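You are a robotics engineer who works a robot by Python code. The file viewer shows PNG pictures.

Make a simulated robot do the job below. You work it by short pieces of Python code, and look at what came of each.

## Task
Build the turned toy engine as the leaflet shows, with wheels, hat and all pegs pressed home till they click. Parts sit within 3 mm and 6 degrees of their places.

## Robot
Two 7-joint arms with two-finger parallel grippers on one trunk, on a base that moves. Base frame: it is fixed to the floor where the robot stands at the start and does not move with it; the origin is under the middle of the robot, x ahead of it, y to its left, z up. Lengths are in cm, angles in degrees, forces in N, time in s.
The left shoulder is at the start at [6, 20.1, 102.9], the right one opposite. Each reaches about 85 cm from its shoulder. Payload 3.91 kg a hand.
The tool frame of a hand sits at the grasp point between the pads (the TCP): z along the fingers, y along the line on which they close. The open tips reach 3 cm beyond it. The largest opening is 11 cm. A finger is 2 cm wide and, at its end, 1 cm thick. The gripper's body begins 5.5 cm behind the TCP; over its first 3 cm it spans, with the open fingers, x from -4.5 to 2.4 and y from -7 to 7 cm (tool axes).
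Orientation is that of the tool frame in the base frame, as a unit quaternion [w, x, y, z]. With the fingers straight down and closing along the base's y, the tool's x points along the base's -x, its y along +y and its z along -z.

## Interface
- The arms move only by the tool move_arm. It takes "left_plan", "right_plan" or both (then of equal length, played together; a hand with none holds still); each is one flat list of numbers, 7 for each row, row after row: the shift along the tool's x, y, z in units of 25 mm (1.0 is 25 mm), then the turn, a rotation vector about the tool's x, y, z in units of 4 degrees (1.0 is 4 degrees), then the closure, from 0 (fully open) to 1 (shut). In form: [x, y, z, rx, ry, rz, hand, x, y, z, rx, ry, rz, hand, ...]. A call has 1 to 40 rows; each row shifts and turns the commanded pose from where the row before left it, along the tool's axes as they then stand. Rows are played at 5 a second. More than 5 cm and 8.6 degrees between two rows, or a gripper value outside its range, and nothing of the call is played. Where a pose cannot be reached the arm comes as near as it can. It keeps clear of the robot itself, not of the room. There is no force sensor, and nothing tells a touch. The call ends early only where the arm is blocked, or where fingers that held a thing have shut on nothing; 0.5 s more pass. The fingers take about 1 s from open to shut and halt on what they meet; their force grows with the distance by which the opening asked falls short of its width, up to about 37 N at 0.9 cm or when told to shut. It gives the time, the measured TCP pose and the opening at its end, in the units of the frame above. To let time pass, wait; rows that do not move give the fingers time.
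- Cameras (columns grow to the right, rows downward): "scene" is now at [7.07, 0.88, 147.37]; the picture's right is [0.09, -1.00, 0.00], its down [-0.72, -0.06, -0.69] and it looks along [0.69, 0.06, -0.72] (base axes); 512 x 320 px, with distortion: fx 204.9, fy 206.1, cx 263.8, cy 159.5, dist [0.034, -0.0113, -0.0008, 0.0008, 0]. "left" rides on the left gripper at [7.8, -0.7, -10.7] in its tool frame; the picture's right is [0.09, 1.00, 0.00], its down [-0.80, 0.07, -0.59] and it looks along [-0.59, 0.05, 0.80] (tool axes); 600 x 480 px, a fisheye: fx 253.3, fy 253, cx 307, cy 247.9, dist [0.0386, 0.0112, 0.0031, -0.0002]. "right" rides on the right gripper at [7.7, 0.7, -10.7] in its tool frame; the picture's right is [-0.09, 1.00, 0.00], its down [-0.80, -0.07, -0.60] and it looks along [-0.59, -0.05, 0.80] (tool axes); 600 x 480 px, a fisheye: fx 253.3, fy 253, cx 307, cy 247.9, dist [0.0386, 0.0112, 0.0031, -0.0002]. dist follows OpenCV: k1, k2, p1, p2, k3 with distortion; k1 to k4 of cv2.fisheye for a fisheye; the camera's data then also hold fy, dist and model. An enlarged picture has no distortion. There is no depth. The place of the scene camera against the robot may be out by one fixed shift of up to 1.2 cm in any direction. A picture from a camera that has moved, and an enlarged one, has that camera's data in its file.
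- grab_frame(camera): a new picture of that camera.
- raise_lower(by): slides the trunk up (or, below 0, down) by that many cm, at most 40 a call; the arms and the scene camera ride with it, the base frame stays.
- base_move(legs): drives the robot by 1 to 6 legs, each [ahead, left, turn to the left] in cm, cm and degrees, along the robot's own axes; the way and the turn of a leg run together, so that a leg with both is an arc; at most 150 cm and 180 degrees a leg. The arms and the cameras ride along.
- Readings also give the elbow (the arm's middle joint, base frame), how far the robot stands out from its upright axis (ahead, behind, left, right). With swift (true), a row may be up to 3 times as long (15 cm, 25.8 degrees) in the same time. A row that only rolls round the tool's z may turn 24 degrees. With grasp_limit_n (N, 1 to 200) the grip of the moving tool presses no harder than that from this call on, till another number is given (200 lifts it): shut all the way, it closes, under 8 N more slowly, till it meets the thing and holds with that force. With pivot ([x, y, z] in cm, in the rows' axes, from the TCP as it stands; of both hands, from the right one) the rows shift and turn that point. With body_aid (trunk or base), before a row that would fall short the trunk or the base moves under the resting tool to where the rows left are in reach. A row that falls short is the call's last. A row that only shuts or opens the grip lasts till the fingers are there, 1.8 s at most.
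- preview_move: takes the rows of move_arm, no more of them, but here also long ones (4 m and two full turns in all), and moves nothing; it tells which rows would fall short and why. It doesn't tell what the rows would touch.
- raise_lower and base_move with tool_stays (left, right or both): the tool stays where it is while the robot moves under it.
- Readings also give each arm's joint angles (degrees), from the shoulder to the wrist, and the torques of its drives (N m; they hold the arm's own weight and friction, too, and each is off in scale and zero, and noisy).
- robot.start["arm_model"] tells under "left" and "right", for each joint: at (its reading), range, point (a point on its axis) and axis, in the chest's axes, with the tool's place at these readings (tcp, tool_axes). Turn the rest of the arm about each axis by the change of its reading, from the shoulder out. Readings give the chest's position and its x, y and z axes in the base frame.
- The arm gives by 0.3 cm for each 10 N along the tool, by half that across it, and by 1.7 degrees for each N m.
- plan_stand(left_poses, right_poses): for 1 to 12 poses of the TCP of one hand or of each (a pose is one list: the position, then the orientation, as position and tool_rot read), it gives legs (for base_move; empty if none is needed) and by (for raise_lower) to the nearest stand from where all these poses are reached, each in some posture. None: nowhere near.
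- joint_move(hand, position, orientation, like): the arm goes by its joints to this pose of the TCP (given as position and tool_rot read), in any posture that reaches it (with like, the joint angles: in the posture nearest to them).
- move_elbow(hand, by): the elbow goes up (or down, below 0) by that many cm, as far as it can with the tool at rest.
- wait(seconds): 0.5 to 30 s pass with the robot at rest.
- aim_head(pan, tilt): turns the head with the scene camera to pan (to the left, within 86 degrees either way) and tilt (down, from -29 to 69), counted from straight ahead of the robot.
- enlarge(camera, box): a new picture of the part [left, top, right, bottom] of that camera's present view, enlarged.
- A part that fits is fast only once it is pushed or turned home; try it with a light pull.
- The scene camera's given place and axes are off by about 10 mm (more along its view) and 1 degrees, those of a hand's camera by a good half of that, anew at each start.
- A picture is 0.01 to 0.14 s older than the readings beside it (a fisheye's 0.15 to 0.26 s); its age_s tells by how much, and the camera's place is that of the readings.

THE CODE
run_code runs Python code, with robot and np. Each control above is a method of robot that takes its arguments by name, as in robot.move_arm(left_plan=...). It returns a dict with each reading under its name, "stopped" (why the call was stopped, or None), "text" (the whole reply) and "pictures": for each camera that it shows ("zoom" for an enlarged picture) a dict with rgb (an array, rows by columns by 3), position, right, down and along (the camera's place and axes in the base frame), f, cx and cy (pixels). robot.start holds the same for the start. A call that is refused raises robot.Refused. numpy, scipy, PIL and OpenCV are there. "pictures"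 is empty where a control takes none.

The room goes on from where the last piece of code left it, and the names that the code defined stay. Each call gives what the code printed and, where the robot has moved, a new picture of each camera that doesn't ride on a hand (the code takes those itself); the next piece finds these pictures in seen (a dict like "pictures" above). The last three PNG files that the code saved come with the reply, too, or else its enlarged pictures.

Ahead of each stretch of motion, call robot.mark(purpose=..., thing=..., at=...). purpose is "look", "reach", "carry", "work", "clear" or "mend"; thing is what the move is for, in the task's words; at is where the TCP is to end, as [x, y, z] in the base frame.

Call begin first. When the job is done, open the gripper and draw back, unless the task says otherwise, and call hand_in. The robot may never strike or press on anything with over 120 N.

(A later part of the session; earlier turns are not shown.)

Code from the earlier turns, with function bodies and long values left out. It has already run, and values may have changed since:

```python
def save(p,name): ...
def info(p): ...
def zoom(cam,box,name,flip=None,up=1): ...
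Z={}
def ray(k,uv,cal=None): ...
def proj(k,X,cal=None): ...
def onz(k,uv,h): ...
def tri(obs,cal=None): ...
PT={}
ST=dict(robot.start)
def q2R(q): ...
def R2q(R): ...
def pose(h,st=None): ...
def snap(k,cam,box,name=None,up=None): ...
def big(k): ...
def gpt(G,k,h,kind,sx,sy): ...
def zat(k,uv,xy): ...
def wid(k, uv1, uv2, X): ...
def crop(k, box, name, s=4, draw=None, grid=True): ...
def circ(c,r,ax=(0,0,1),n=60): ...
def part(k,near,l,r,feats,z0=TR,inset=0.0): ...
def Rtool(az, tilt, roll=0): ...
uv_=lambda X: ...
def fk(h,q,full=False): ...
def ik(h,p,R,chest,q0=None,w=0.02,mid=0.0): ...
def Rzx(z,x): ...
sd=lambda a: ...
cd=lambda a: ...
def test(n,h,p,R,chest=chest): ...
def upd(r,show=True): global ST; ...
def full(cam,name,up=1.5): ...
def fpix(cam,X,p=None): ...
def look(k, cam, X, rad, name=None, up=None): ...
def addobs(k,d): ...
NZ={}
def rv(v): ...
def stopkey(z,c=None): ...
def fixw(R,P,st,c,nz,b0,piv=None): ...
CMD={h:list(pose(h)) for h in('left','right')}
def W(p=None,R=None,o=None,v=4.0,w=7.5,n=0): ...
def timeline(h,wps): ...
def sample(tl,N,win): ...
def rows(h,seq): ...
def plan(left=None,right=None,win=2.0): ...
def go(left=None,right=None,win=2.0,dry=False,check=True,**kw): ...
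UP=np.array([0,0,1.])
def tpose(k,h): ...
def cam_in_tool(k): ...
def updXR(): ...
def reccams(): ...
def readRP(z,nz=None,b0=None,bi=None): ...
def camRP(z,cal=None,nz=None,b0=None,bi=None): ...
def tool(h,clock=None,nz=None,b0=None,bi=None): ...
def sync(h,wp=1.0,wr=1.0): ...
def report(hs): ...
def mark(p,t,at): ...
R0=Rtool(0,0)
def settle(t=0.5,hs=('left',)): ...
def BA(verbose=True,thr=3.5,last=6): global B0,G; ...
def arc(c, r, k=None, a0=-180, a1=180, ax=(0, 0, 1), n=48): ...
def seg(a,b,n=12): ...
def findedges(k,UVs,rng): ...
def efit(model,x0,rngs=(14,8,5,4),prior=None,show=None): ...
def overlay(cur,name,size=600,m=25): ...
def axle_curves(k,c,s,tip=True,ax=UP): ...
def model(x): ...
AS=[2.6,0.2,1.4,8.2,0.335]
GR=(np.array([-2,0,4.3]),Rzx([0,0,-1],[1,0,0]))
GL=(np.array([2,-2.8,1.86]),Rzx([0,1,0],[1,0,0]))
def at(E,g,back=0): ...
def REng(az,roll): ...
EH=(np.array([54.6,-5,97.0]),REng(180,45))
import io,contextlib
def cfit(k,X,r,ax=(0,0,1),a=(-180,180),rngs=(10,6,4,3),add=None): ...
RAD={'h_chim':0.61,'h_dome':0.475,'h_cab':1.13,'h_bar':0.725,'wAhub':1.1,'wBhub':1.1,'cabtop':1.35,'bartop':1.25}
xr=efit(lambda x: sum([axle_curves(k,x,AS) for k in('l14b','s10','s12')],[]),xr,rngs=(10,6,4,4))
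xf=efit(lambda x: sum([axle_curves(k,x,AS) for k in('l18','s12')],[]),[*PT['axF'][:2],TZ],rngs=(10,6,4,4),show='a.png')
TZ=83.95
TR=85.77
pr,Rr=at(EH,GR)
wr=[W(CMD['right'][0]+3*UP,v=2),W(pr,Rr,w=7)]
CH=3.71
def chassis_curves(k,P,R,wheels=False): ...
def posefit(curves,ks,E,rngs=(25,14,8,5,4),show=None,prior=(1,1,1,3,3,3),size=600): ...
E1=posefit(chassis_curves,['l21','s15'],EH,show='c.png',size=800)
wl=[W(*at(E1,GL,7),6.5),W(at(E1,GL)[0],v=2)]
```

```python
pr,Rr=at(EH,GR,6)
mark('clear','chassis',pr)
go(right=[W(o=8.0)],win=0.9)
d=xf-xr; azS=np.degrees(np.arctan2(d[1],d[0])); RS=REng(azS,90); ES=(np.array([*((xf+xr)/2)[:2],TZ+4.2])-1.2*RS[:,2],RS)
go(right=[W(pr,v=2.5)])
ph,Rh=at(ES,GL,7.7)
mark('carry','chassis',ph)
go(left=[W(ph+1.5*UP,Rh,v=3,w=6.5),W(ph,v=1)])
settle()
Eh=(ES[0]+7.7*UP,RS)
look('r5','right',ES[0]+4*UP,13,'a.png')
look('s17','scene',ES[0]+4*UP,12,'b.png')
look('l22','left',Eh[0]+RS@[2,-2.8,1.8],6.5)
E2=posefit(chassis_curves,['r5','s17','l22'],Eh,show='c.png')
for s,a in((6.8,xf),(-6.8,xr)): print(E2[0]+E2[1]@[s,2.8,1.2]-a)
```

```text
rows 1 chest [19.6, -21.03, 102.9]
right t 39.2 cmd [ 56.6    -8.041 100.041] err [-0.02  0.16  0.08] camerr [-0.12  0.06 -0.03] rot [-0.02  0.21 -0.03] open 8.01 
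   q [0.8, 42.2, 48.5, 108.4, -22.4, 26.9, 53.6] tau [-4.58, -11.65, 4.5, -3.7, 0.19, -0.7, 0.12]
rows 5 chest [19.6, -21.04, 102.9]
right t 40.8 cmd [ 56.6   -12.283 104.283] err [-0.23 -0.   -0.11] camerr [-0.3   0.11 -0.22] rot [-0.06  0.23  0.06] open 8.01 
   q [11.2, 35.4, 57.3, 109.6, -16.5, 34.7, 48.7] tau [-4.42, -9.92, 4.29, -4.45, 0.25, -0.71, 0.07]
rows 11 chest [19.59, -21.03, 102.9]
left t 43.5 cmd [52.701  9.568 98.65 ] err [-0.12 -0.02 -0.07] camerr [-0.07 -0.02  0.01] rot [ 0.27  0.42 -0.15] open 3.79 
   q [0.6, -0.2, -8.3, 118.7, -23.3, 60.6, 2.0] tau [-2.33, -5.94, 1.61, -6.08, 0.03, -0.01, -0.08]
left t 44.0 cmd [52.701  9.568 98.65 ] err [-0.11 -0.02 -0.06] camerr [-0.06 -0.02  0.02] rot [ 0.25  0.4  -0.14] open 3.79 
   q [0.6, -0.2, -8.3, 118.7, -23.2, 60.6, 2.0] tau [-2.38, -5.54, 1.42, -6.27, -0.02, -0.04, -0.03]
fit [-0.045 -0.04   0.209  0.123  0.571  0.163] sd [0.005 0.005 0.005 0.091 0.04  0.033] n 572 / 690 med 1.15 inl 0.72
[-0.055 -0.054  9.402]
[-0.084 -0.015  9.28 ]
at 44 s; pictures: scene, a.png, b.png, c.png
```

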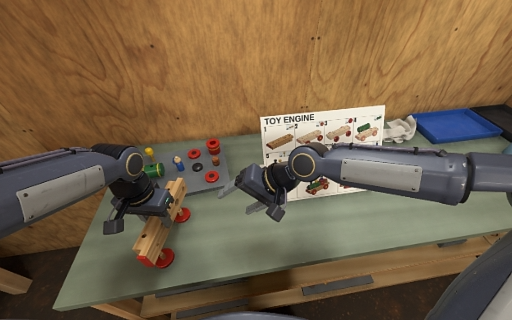

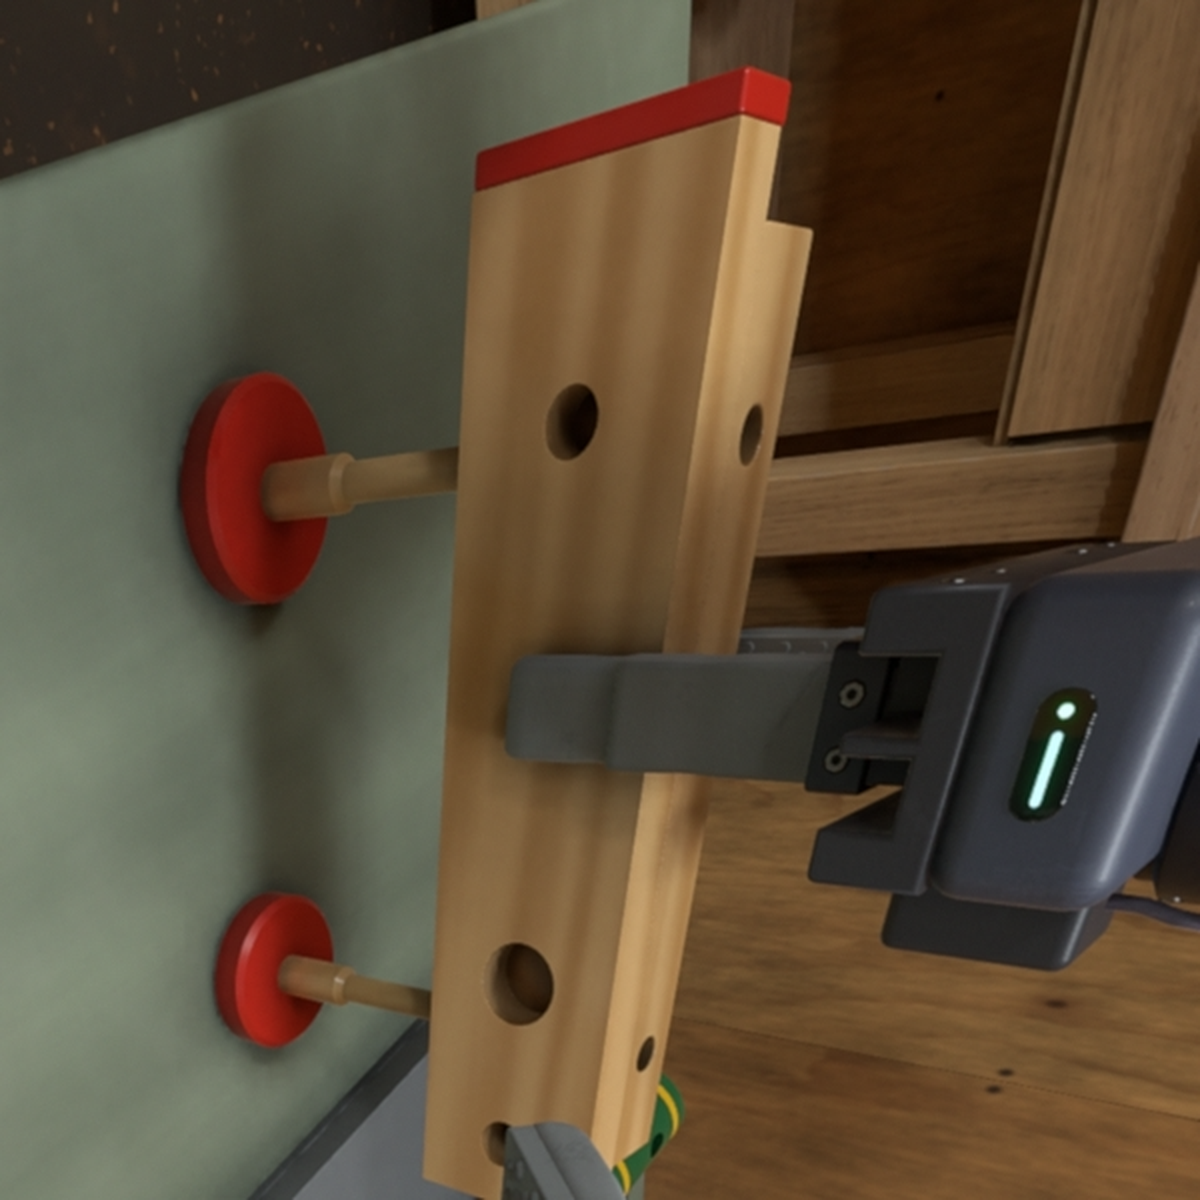

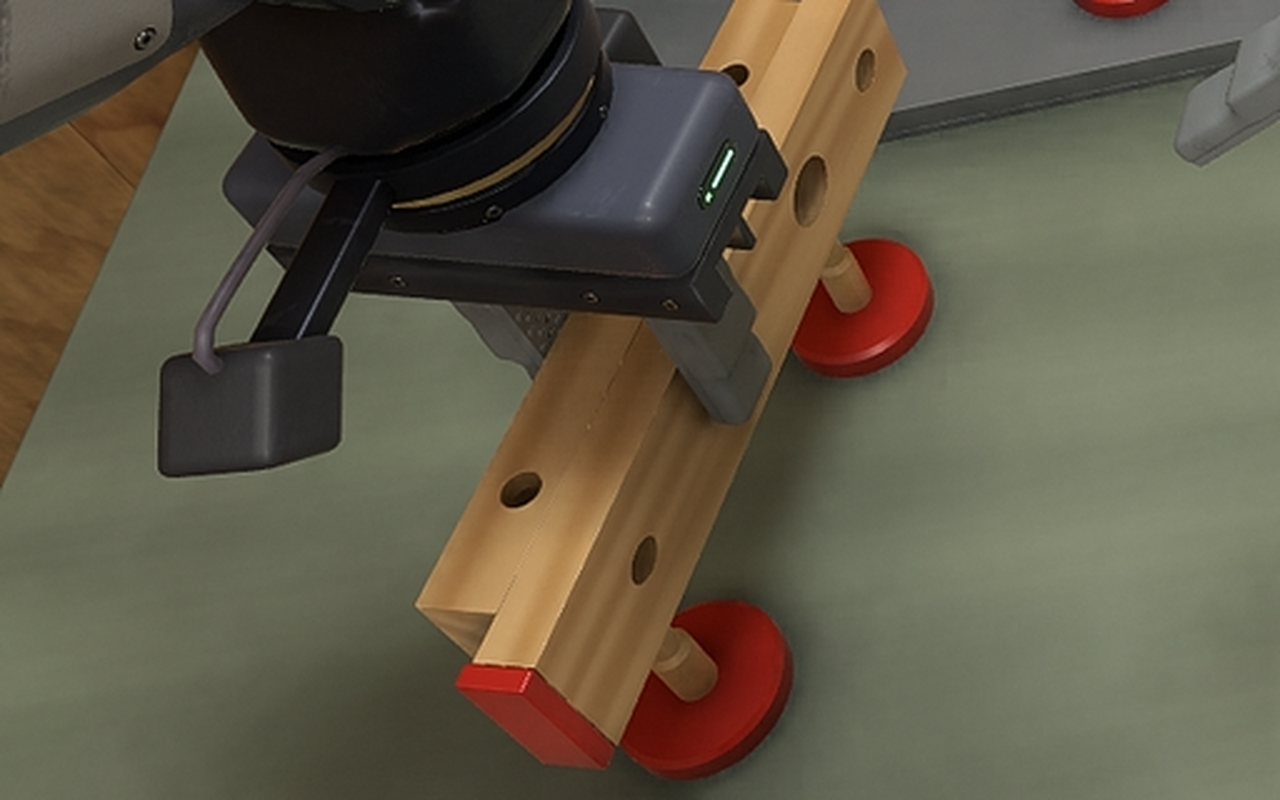

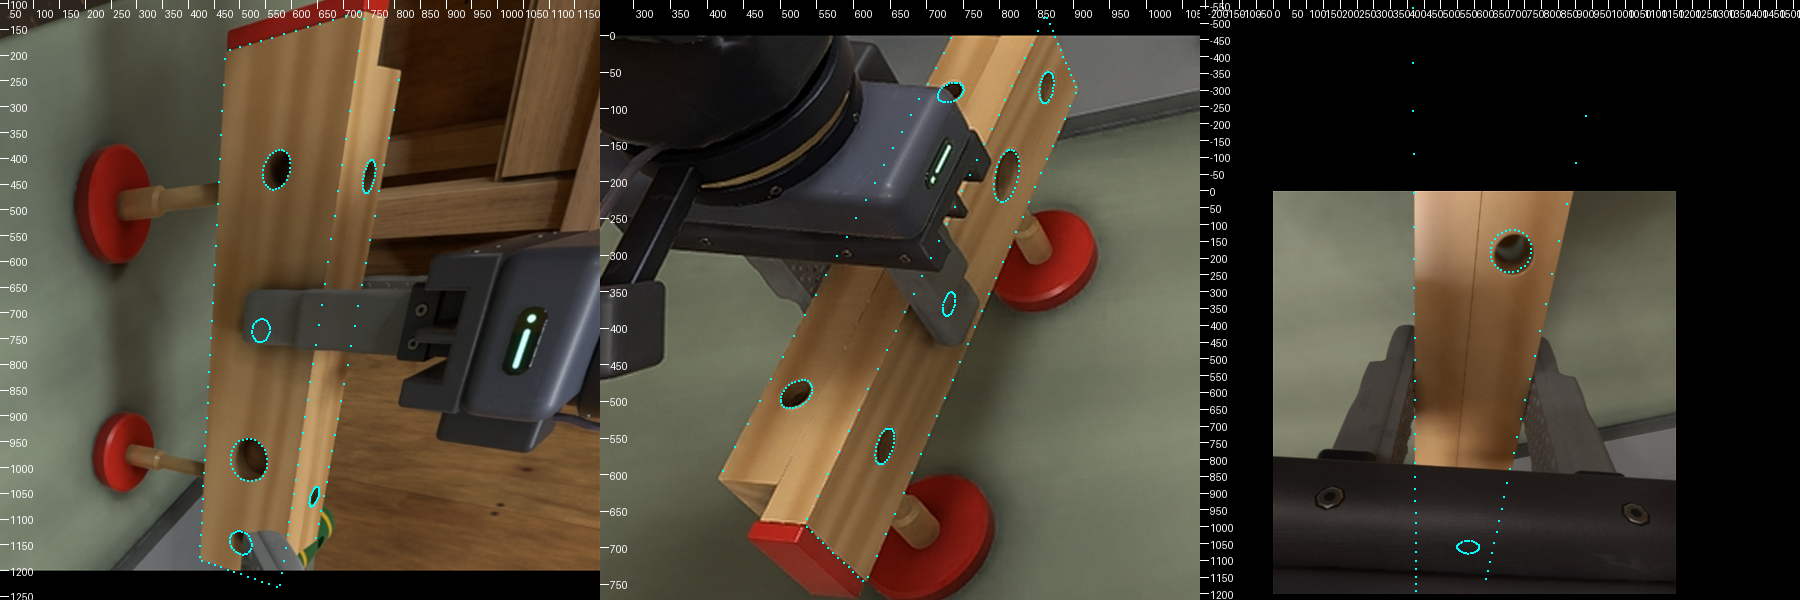

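```python
def moved(h,E_now,E_goal):
    D=E_goal[1]@E_now[1].T; p,R=CMD[h]; return E_goal[0]+D@(p-E_now[0]),D@R
pH,RH=moved('left',E2,ES); print(pH)
mark('carry','chassis onto the axles',pH)
go(left=[W(pH+7*UP,RH,v=1),W(pH+2.8*UP,v=0.9)])
e=pose('left')[0]-CMD['left'][0]
if e[2]<0.35:
    go(left=[W(pH,v=0.7)])
settle()
look('r6','right',ES[0]+1*UP,12,'a.png')
look('s18','scene',ES[0]+2*UP,11,'b.png')
look('l23','left',ES[0]+RS@[3,-2.8,1.8],6)
E3=posefit(chassis_curves,['r6','s18','l23'],ES,show='c.png')
```

```text
[52.715  9.62  90.725]
rows 8 chest [19.6, -21.04, 102.9]
left t 46.2 cmd [52.715  9.62  93.525] err [-0.19  0.02  0.02] camerr [-0.16 -0.06  0.05] rot [0.48 0.16 0.06] open 3.79 
   q [2.8, 5.1, -10.3, 123.8, -25.2, 48.9, 2.7] tau [-2.61, -6.72, 1.28, -5.36, -0.03, -0.01, -0.01]
rows 6 chest [19.6, -21.04, 102.9]
left t 47.8 cmd [52.715  9.62  90.725] err [ 0.04 -0.03  0.11] camerr [-0.07 -0.11  0.07] rot [0.39 0.22 0.01] open 3.79 
   q [4.1, 9.2, -11.4, 125.3, -26.5, 42.8, 3.4] tau [-2.61, -6.84, 1.03, -4.68, -0.08, -0.09, -0.08]
left t 48.3 cmd [52.715  9.62  90.725] err [ 0.05 -0.03  0.11] camerr [-0.06 -0.12  0.07] rot [0.37 0.22 0.01] open 3.79 
   q [4.1, 9.2, -11.4, 125.3, -26.5, 42.8, 3.4] tau [-2.87, -7.24, 1.22, -4.89, -0.02, -0.05, -0.03]
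fit [-0.022 -0.059  0.16   0.26  -0.006  0.191] sd [0.004 0.005 0.007 0.085 0.054 0.038] n 550 / 690 med 1.31 inl 0.72
at 48 s; pictures: scene, a.png, b.png, c.png
```

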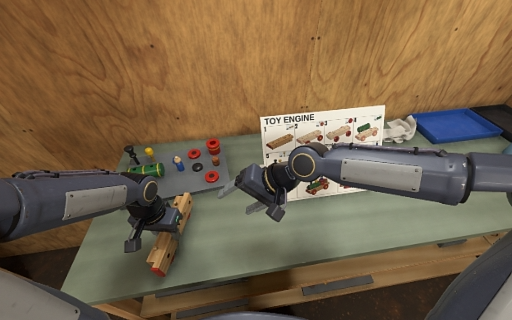

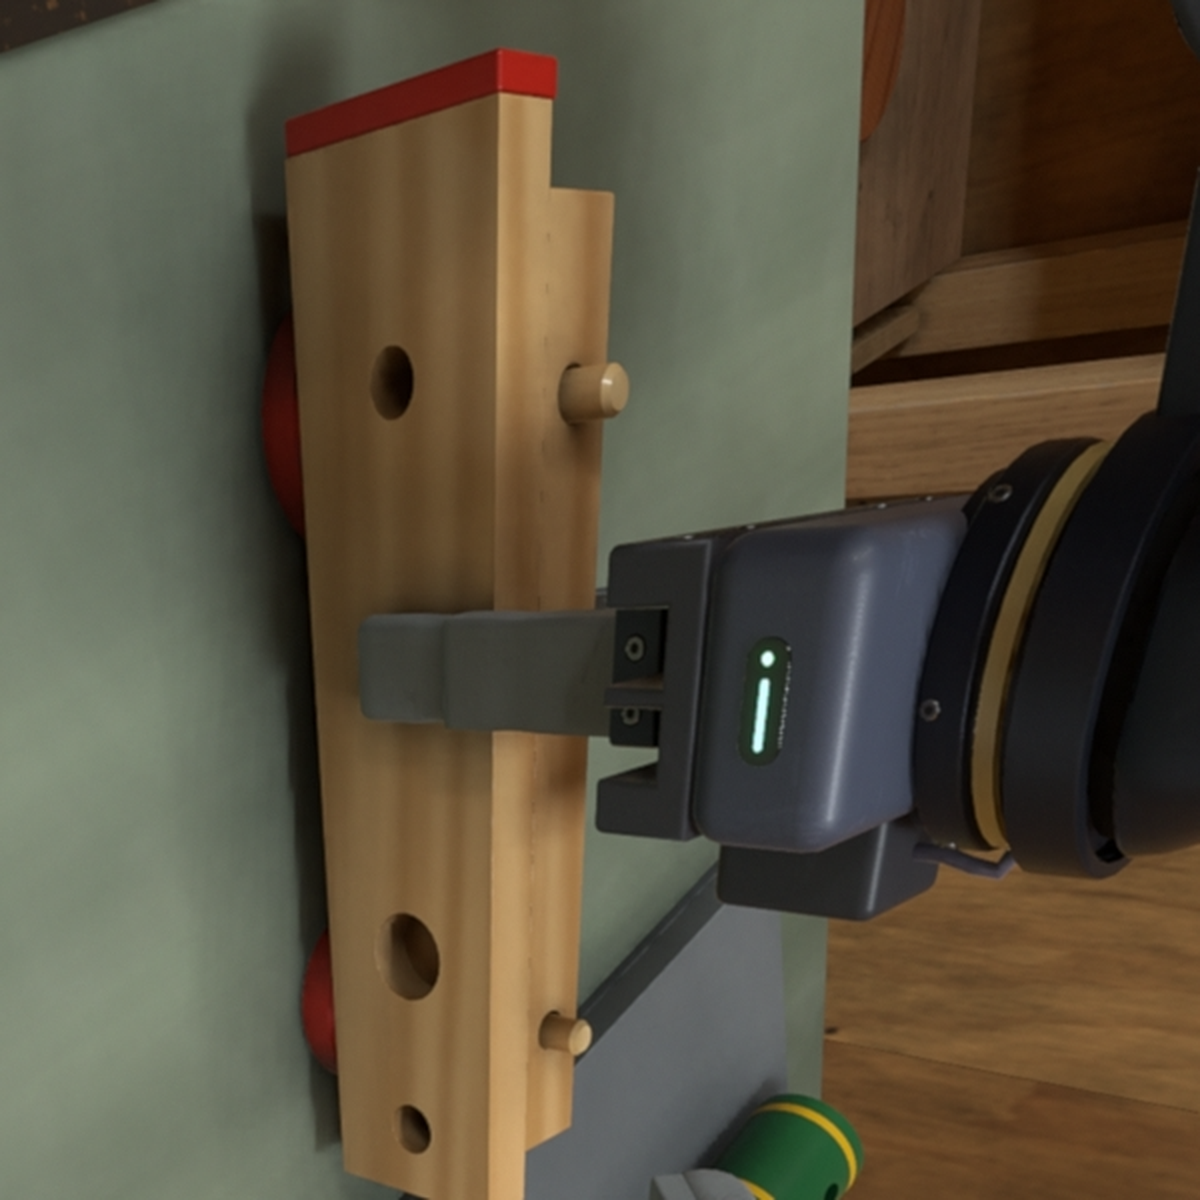

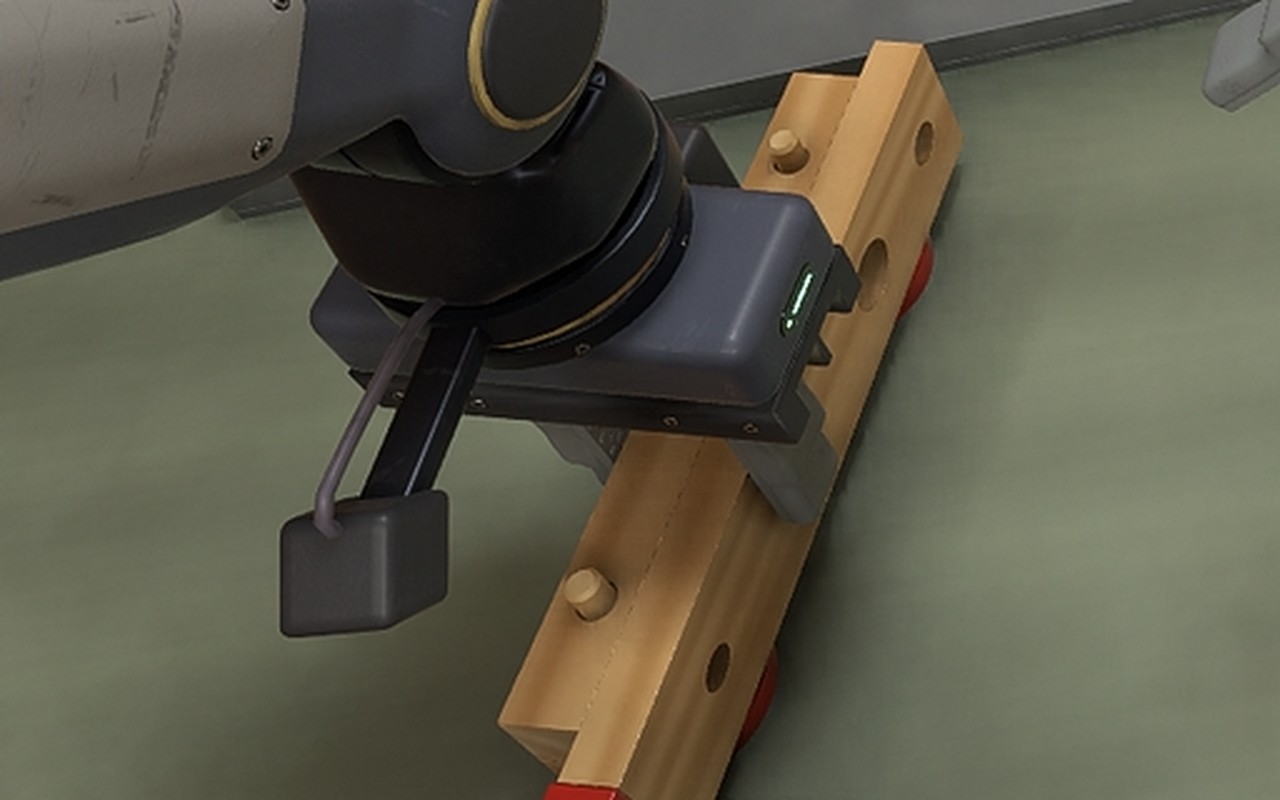

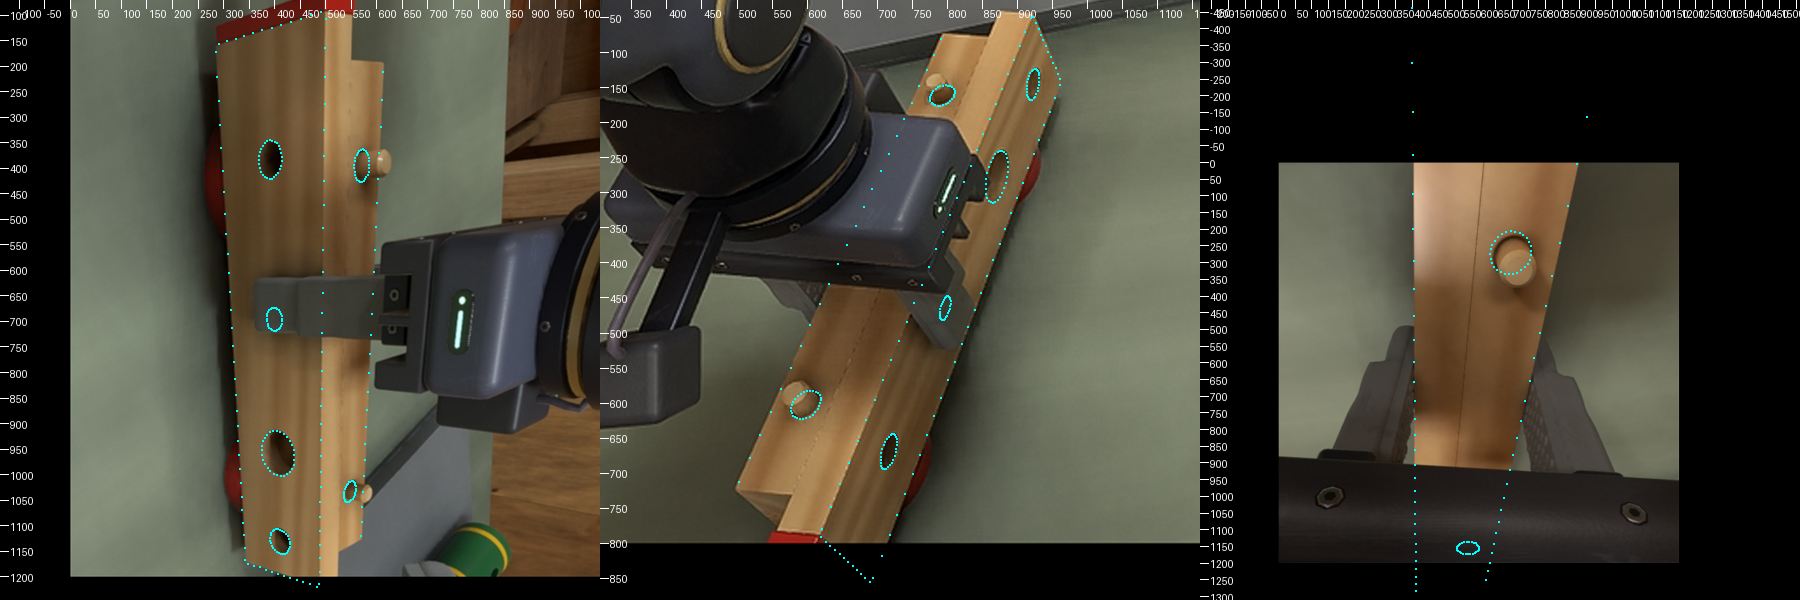

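```python
def force(h,st0,st1=None):
    st1=st1 or ST; q=st1[h+'_joint angles']; P,RT,pts,axs=fk(h,q,True); J=np.cross(axs,(P-pts)/100)
    dt=np.array(st1[h+'_joint torques'])-np.array(st0[h+'_joint torques']); w=1/np.array([0.4,0.6,0.3,0.35,0.1,0.1,0.08])
    return np.round(np.linalg.lstsq(J*w[:,None],dt*w,rcond=None)[0],1)
def protr(E,k):
    out=[]
    for s in(6.8,-6.8):
        with contextlib.redirect_stdout(io.StringIO()):
            x=efit(lambda x:[(k,arc(E[0]+E[1]@[s+x[1],-2.8-x[0],1.2],0.335,k,ax=E[1][:,1],n=30))],[1.1,0],rngs=(8,5,3))
        out.append(round(x[0],3))
    return out
Er=posefit(chassis_curves,['r6'],E3); print(protr(Er,'r6'))
st0=dict(ST)
mark('work','chassis onto the axles',pH)
go(left=[W(pH-1.3*UP,v=0.3)],win=1); print(force('left',st0))
settle(); print(force('left',st0))
look('r7','right',ES[0]+1*UP,12,'a.png')
Er=posefit(chassis_curves,['r7'],Er); print(protr(Er,'r7'))
```

```text
fit [-0.026  0.088 -0.083  0.18   0.024  0.109] sd [0.006 0.017 0.018 0.134 0.113 0.133] n 246 / 288 med 0.92 inl 0.84
[np.float64(1.22), np.float64(1.183)]
rows 6 chest [19.44, -21.04, 103.04]
left t 49.7 cmd [52.715  9.62  89.425] err [0.06 0.   1.2 ] camerr [-0.03 -0.07  1.23] rot [0.58 0.18 0.21] open 3.78 
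   q [4.1, 9.8, -11.5, 125.2, -26.8, 42.3, 3.7] tau [-1.08, 1.44, -0.46, 1.02, 0.26, -1.13, -0.02]
[  5.2  -2.3 -37.1]
left t 50.2 cmd [52.715  9.62  89.425] err [ 0.07 -0.01  1.19] camerr [-0.02 -0.08  1.22] rot [0.54 0.09 0.22] open 3.81 
   q [4.1, 9.7, -11.5, 125.2, -26.7, 42.2, 3.7] tau [-1.02, 0.97, -0.35, 0.96, 0.31, -0.82, -0.07]
[  3.8  -2.5 -34.2]
fit [ 0.086 -0.129 -0.053  0.296  0.191 -0.033] sd [0.006 0.017 0.018 0.155 0.103 0.13 ] n 247 / 288 med 0.94 inl 0.84
[np.float64(1.237), np.float64(1.271)]
at 50 s; pictures: scene, a.png
```

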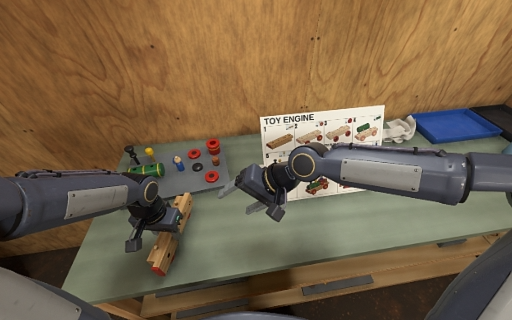

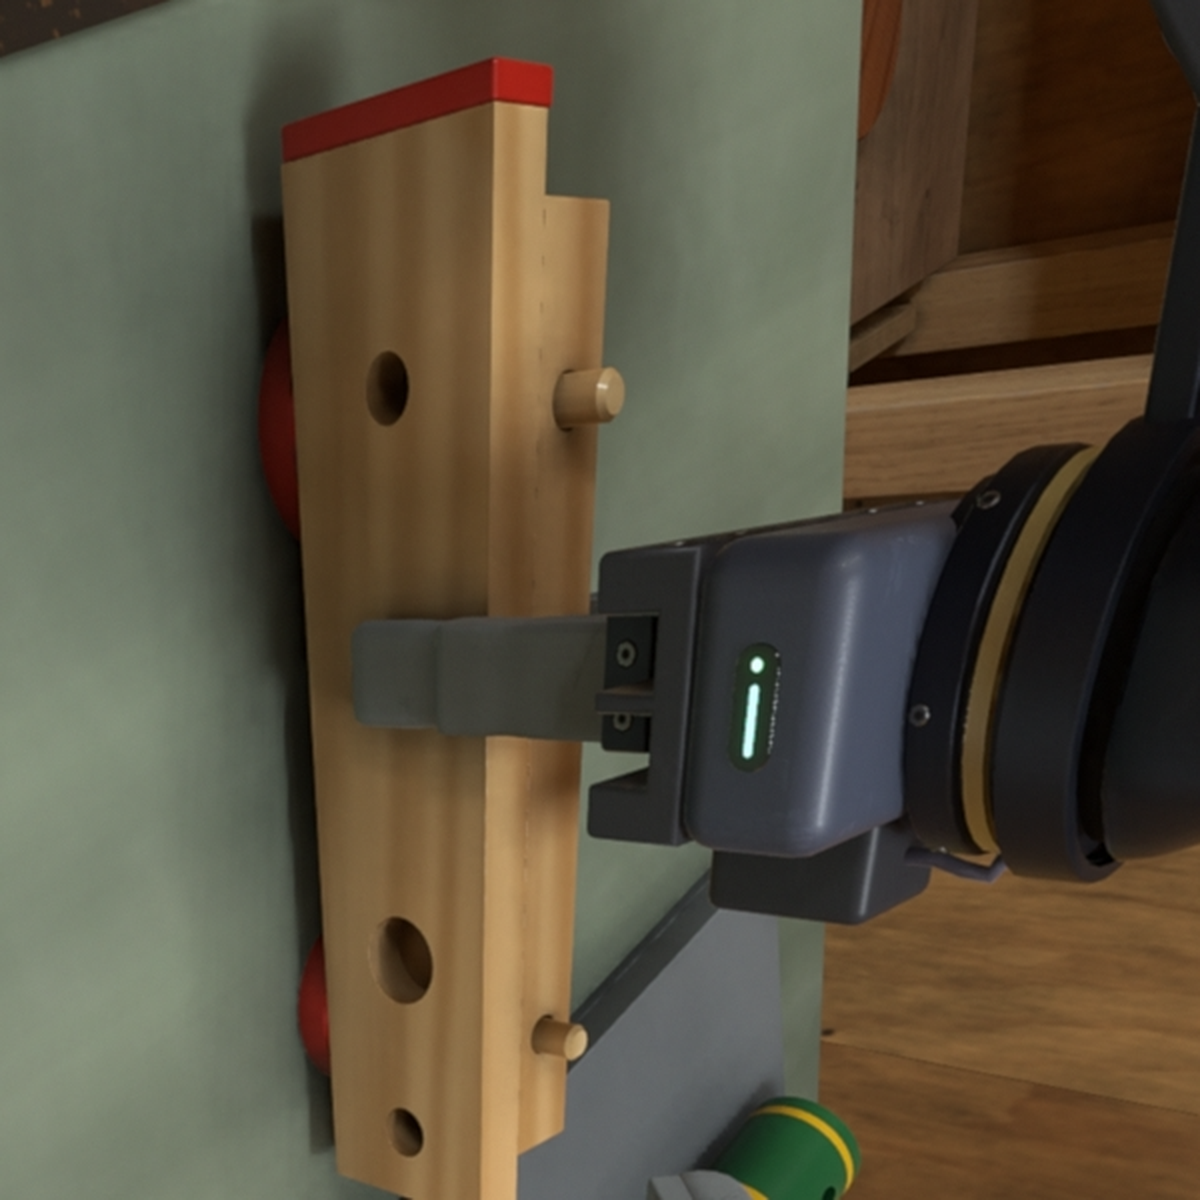

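```python
mark('work','light pull on the axles',pH+0.4*UP)
go(left=[W(pH+0.4*UP,v=0.6)],win=1); settle(); print(force('left',st0))
look('r8','right',ES[0]+1*UP,12,'a.png')
Er=posefit(chassis_curves,['r8'],(Er[0]+0.5*UP,Er[1])); print(protr(Er,'r8'))
```

```text
rows 4 chest [19.55, -20.95, 102.93]
left t 51.4 cmd [52.715  9.62  91.125] err [-0.05 -0.06  0.14] camerr [-0.06 -0.09  0.05] rot [0.32 0.18 0.02] open 3.81 
   q [3.8, 8.4, -11.2, 125.2, -26.3, 43.7, 3.3] tau [-2.68, -6.68, 1.07, -4.82, -0.02, -0.15, -0.06]
left t 51.9 cmd [52.715  9.62  91.125] err [-0.05 -0.05  0.12] camerr [-0.07 -0.08  0.03] rot [0.33 0.16 0.04] open 3.81 
   q [3.9, 8.5, -11.2, 125.3, -26.3, 43.7, 3.3] tau [-2.62, -6.76, 1.08, -4.95, -0.08, -0.09, -0.04]
[ 0.3  0.5 -1.2]
fit [-0.11  -0.011 -0.012 -0.097  0.194 -0.189] sd [0.005 0.015 0.016 0.142 0.092 0.116] n 250 / 288 med 0.99 inl 0.86
[np.float64(1.128), np.float64(1.082)]
at 52 s; pictures: scene, a.png
```

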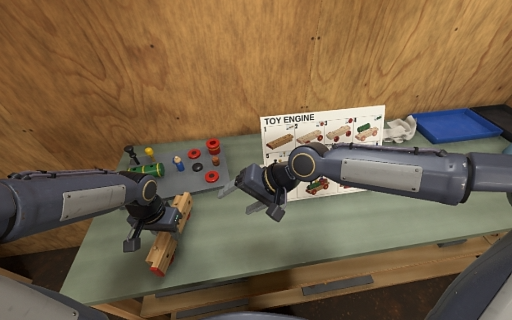

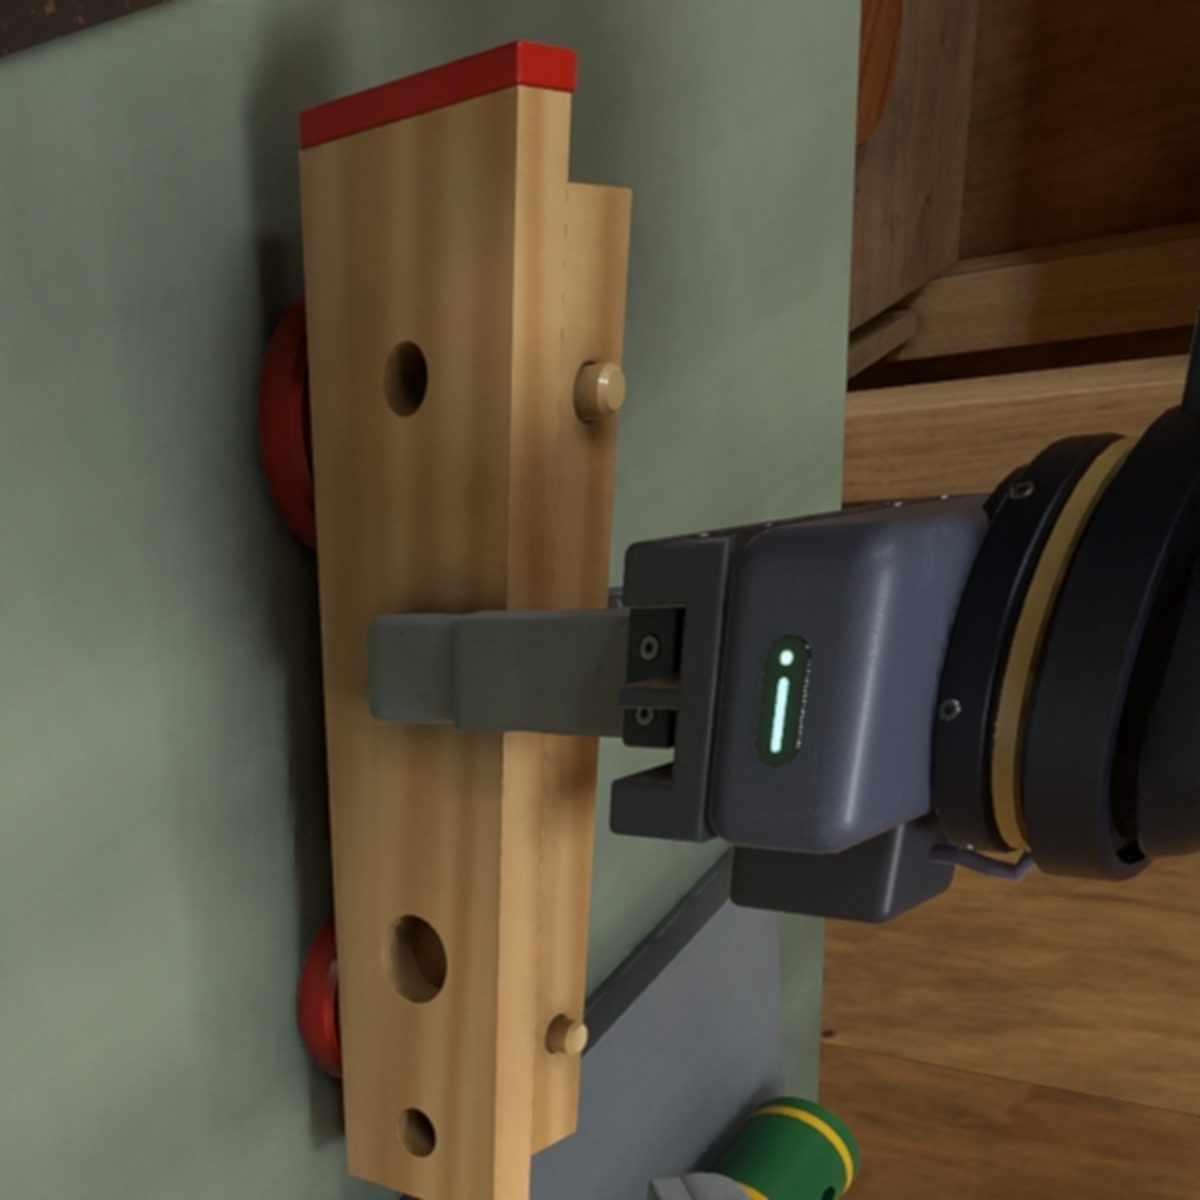

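```python
mark('carry','chassis onto the axles',pH-0.15*UP)
go(left=[W(pH-0.15*UP,v=0.4)],win=1)
mark('clear','chassis',pH+6*UP)
go(left=[W(o=7.5)],win=0.9)
gB=np.array([*PT['wBhub'][:2],TR+3.25])
mark('reach','plain wheel',gB)
go(left=[W(pH+5.8*UP,v=2.5),W(np.array([68,6.2,96.2]),R0),W(gB+4.5*UP,v=3.5),W(gB+2.0*UP,v=1.5)])
settle()
look('l24','left',PT['wBhub'],6,'a.png')
look('r9','right',ES[0]+1*UP,12,'b.png')
look('s19','scene',ES[0]+2*UP,11,'c.png')
C,_=cfit('l24',PT['wBhub'],1.07,rngs=(25,10,5,3)); print(C,PT['wBhub'],tool('left')[0])
```

```text
rows 3 chest [19.53, -20.95, 102.95]
left t 52.7 cmd [52.715  9.62  90.575] err [-0.15 -0.03  0.22] camerr [-0.12 -0.08  0.13] rot [0.32 0.02 0.07] open 3.81 
   q [4.1, 9.2, -11.5, 125.7, -26.7, 42.3, 3.6] tau [-2.7, -5.31, 1.21, -4.01, 0.16, -0.12, -0.13]
rows 1 chest [19.54, -20.96, 102.94]
left t 54.5 cmd [52.715  9.62  90.575] err [-0.21  0.02 -0.04] camerr [-0.04 -0.12 -0.05] rot [0.09 0.07 0.07] open 7.49 
   q [4.4, 9.3, -11.5, 125.7, -26.3, 42.0, 3.1] tau [-2.1, -5.87, 0.67, -3.82, -0.06, -0.12, -0.07]
rows 13 chest [19.78, -20.84, 102.88]
left t 57.5 cmd [77.094  3.725 91.02 ] err [ 0.07  0.04 -0.14] camerr [-0.02 -0.04 -0.07] rot [-0.07  0.09 -0.19] open 7.49 
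   q [-1.3, 44.3, -5.3, 73.2, -18.3, 62.8, 6.1] tau [-5.82, -15.37, 1.01, -5.21, -0.09, -0.1, -0.04]
left t 58.0 cmd [77.094  3.725 91.02 ] err [ 0.06  0.05 -0.12] camerr [-0.03 -0.04 -0.03] rot [-0.07  0.06 -0.2 ] open 7.49 
   q [-1.3, 44.3, -5.3, 73.2, -18.3, 62.8, 6.1] tau [-5.93, -15.41, 0.94, -5.63, -0.07, 0.01, -0.07]
l24 None [596.2 644.2] shift [-6.8 -3.1] r 1.087 48 / 48 med 0.01 inl 1.00
[77.064  3.65  87.197] [77.094  3.725 87.197] [77.061  3.682 90.987]
at 58 s; pictures: scene, a.png, b.png, c.png
```

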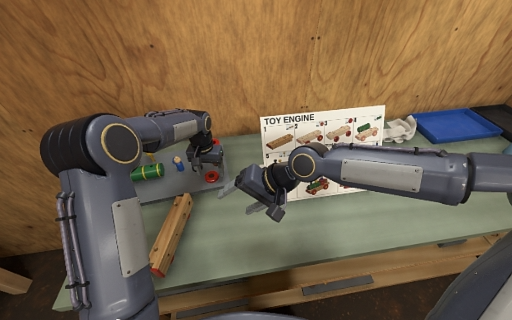

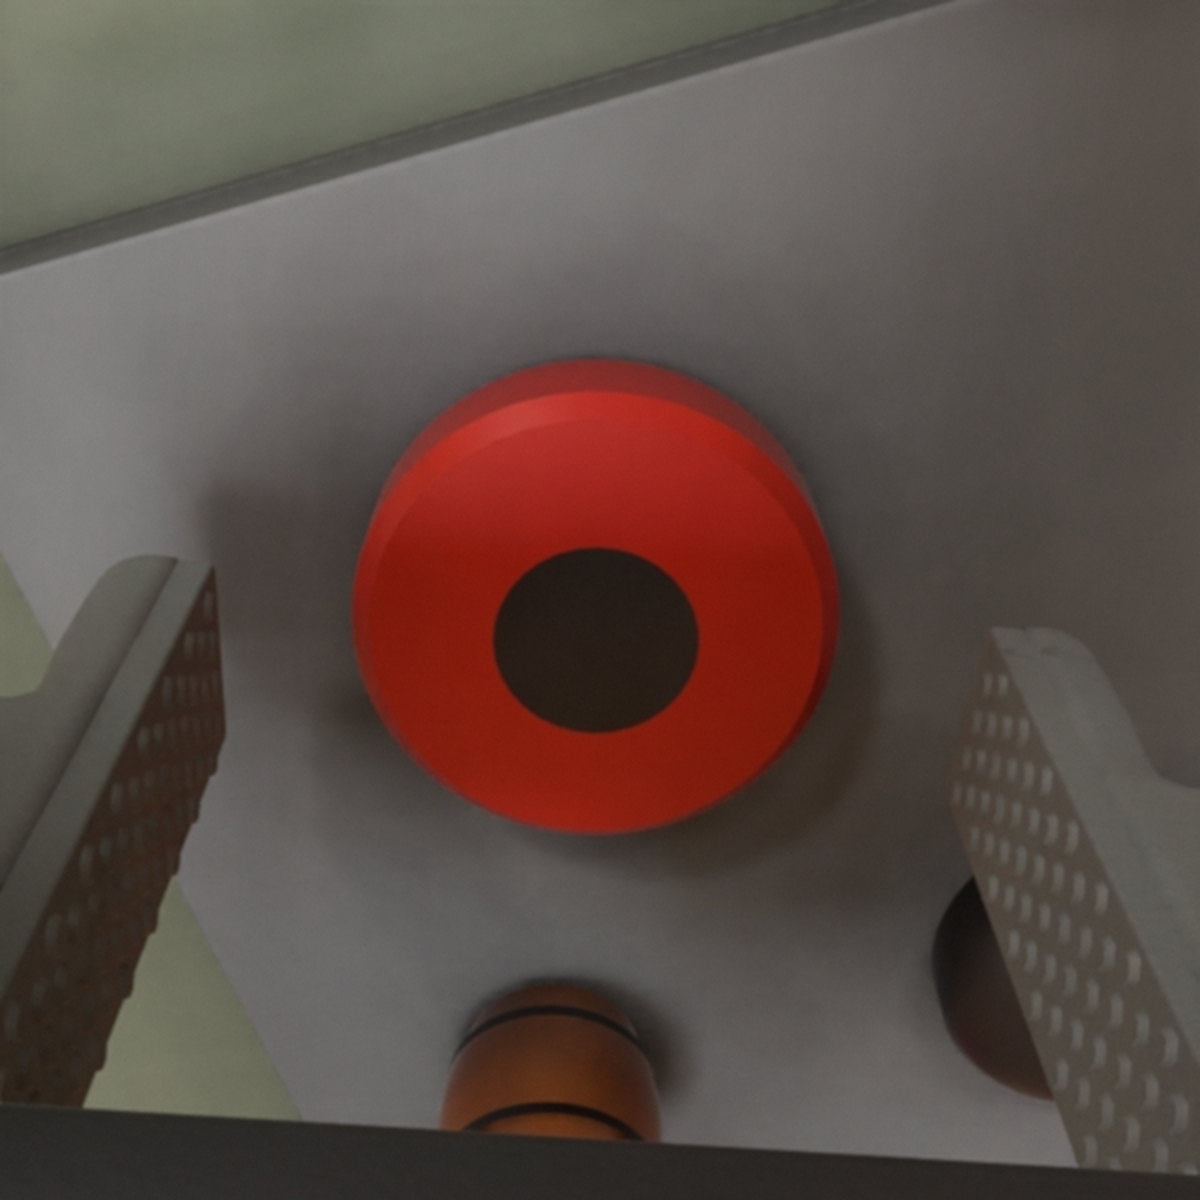

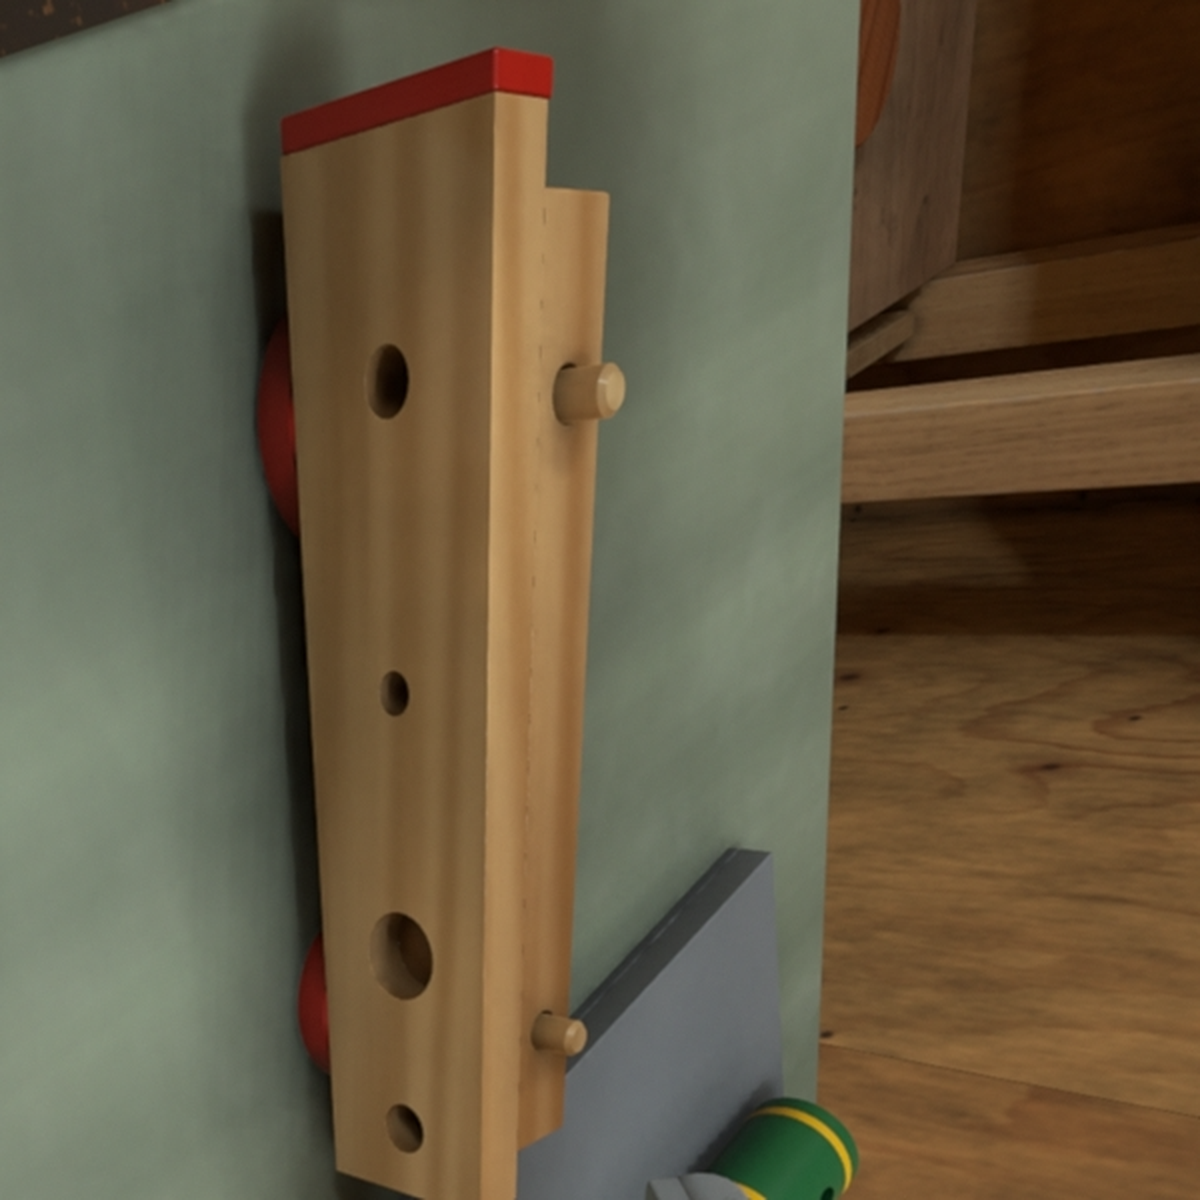

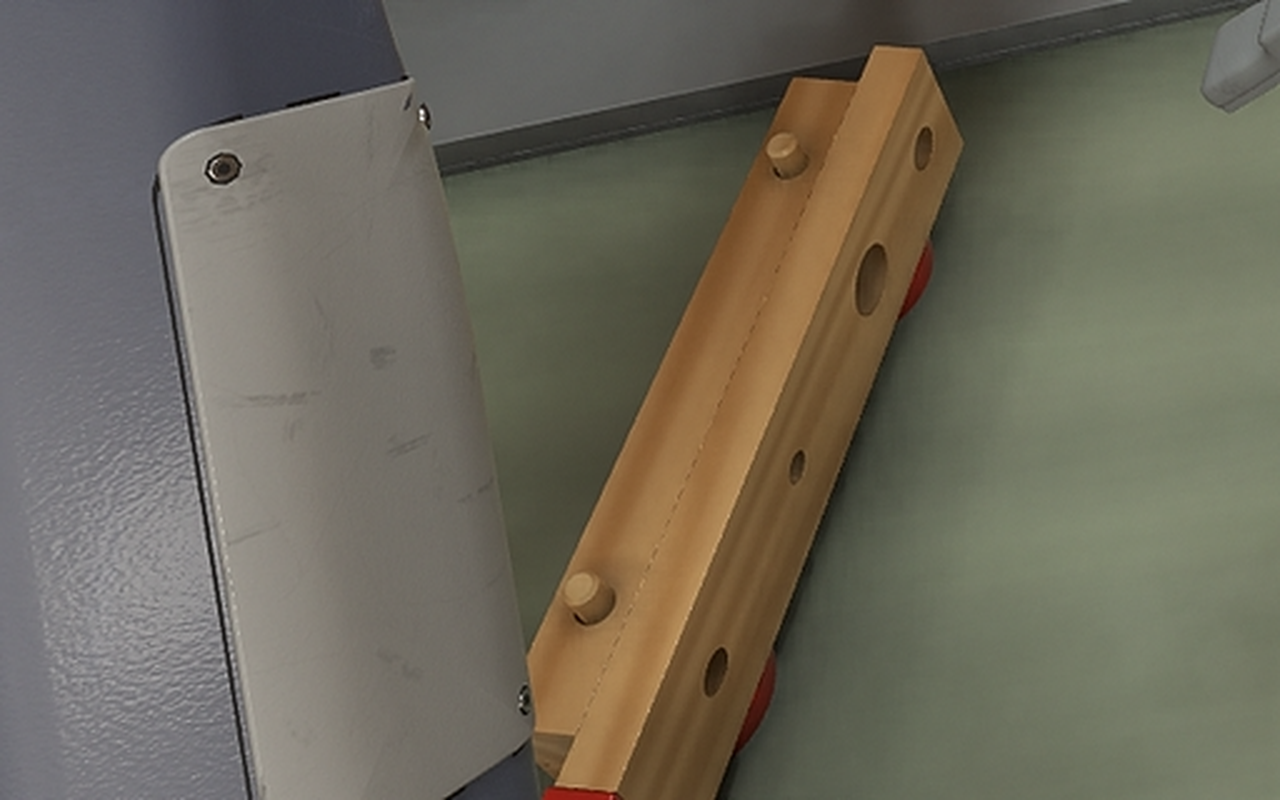

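```python
def quiet(f,*a,**k):
    with contextlib.redirect_stdout(io.StringIO()): return f(*a,**k)
def reg(ks,curves,rngs=(14,8,5,4),sp=0.07,sr=0.08,show=None):
    ks=[ks] if isinstance(ks,str) else ks; key=stopkey(Z[ks[0]]); NZ[key]=np.zeros(6)
    cur=sum([curves(k) for k in ks],[])
    def m(x): NZ[key]=np.array(x); return cur
    print('reg',ks,end=' '); x=efit(m,np.zeros(6),rngs=rngs,prior=np.array([sp]*3+[sr]*3)/4); NZ[key]=x
    if show: overlay(cur,show)
ES1=posefit(chassis_curves,['r9','s19'],ES)
TIP={}
for n,a,b in(('f',(613.5,390),(580,585)),('r',(577,1037),(780,143))):
    TIP[n],e=tri({'r9':a,'s19':b}); print(n,TIP[n],e,(TIP[n]-ES1[0])@ES1[1])
print(posefit(chassis_curves,['r9'],ES1)[0],posefit(chassis_curves,['s19'],ES1)[0],ES1[0])
gB=np.array([77.09,3.70,TR+3.2])
mark('reach','plain wheel',gB)
go(left=[W(gB,o=7,v=1.2)],win=1.3)
go(left=[W(o=0)],win=0.9)
look('l25','left',PT['wBhub'],5,'a.png')
def wheel_curves(k,c,ax=UP,hub=True):
    c=np.array(c,float)
    out=[(k,arc(c+0.2*ax,2.6,k,-60,60,ax)),(k,arc(c+1.2*ax,2.6,k,-60,60,ax)),(k,arc(c+1.4*ax,2.4,k,-60,60,ax)),(k,arc(c+1.4*ax,2.4,k,150,210,ax))]
    if hub: out.append((k,arc(c+1.41*ax,1.075,k,ax=ax)))
    return out
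def axv(a,b,base=UP): return rv([a,b,0])@base
xw=efit(lambda x:wheel_curves('l25',x[:3]),PT['wBhub']-1.42*UP,rngs=(20,10,5,4),show='b.png')
p,R=tool('left'); hw=(xw-p)@R; print('in hand',hw)
tgt=TIP['f']+0.5*UP-R0@hw
mark('carry','plain wheel',tgt-1.7*UP)
go(left=[W(gB+4*UP,v=2.5),W([68,6.5,tgt[2]+2.5]),W(tgt+2.2*UP),W(tgt,v=0.8)])
settle()
```

```text
fit [-0.067 -0.006 -0.043  0.136  0.174  0.048] sd [0.005 0.006 0.008 0.096 0.058 0.045] n 548 / 576 med 1.00 inl 0.83
f [47.907 10.316 92.091] [0.051, 0.051] [ 6.748 -3.966  1.141]
r [61.514 10.262 91.975] [0.075, 0.075] [-6.859 -3.891  1.063]
fit [-0.013 -0.05   0.035  0.41   0.017  0.005] sd [0.005 0.014 0.015 0.146 0.093 0.117] n 275 / 288 med 0.90 inl 0.91
fit [-0.209 -0.241  0.549  0.123  0.502  0.286] sd [0.055 0.052 0.112 0.115 0.211 0.105] n 272 / 288 med 0.51 inl 0.92
[54.64  11.35  88.142] [54.444 11.16  88.656] [54.654 11.401 88.107]
rows 4 chest [19.78, -20.84, 102.88]
left t 59.1 cmd [77.09  3.7  88.97] err [-0.1  -0.1  -0.01] camerr [-0.03 -0.07  0.06] rot [-0.08  0.1  -0.1 ] open 6.98 
   q [-0.8, 45.9, -5.6, 74.2, -18.5, 60.2, 6.3] tau [-5.86, -14.72, 0.82, -4.99, -0.04, -0.05, -0.05]
rows 1 chest [19.77, -20.84, 102.88]
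left t 60.3 cmd [77.09  3.7  88.97] err [-0.13 -0.12 -0.01] camerr [-0.21 -0.12  0.03] rot [-0.08 -0.12 -0.09] open 5.09 
   q [-0.9, 45.8, -5.6, 74.6, -18.6, 59.8, 6.4] tau [-6.19, -13.3, 1.69, -5.22, 0.18, 0.02, -0.08]
fit [76.934  3.58  85.909] sd [0.004 0.002 0.009] n 103 / 104 med 0.55 inl 0.96
in hand [-0.043 -0.     3.093]
rows 15 chest [19.56, -21.01, 102.92]
left t 63.8 cmd [47.864 10.316 95.684] err [-0.2   0.14  0.02] camerr [-0.24  0.05 -0.04] rot [ 0.18  0.16 -0.13] open 5.09 
   q [2.5, -5.7, -12.2, 129.1, -25.8, 54.2, 0.3] tau [-0.94, -3.72, 0.85, -4.82, -0.17, -0.07, -0.07]
left t 64.3 cmd [47.864 10.316 95.684] err [-0.21  0.15  0.03] camerr [-0.26  0.07 -0.03] rot [ 0.19  0.14 -0.12] open 5.09 
   q [2.5, -5.7, -12.2, 129.1, -25.8, 54.2, 0.3] tau [-1.51, -3.25, 1.13, -4.95, -0.04, 0.04, -0.01]
at 64 s; pictures: scene, a.png, b.png
```

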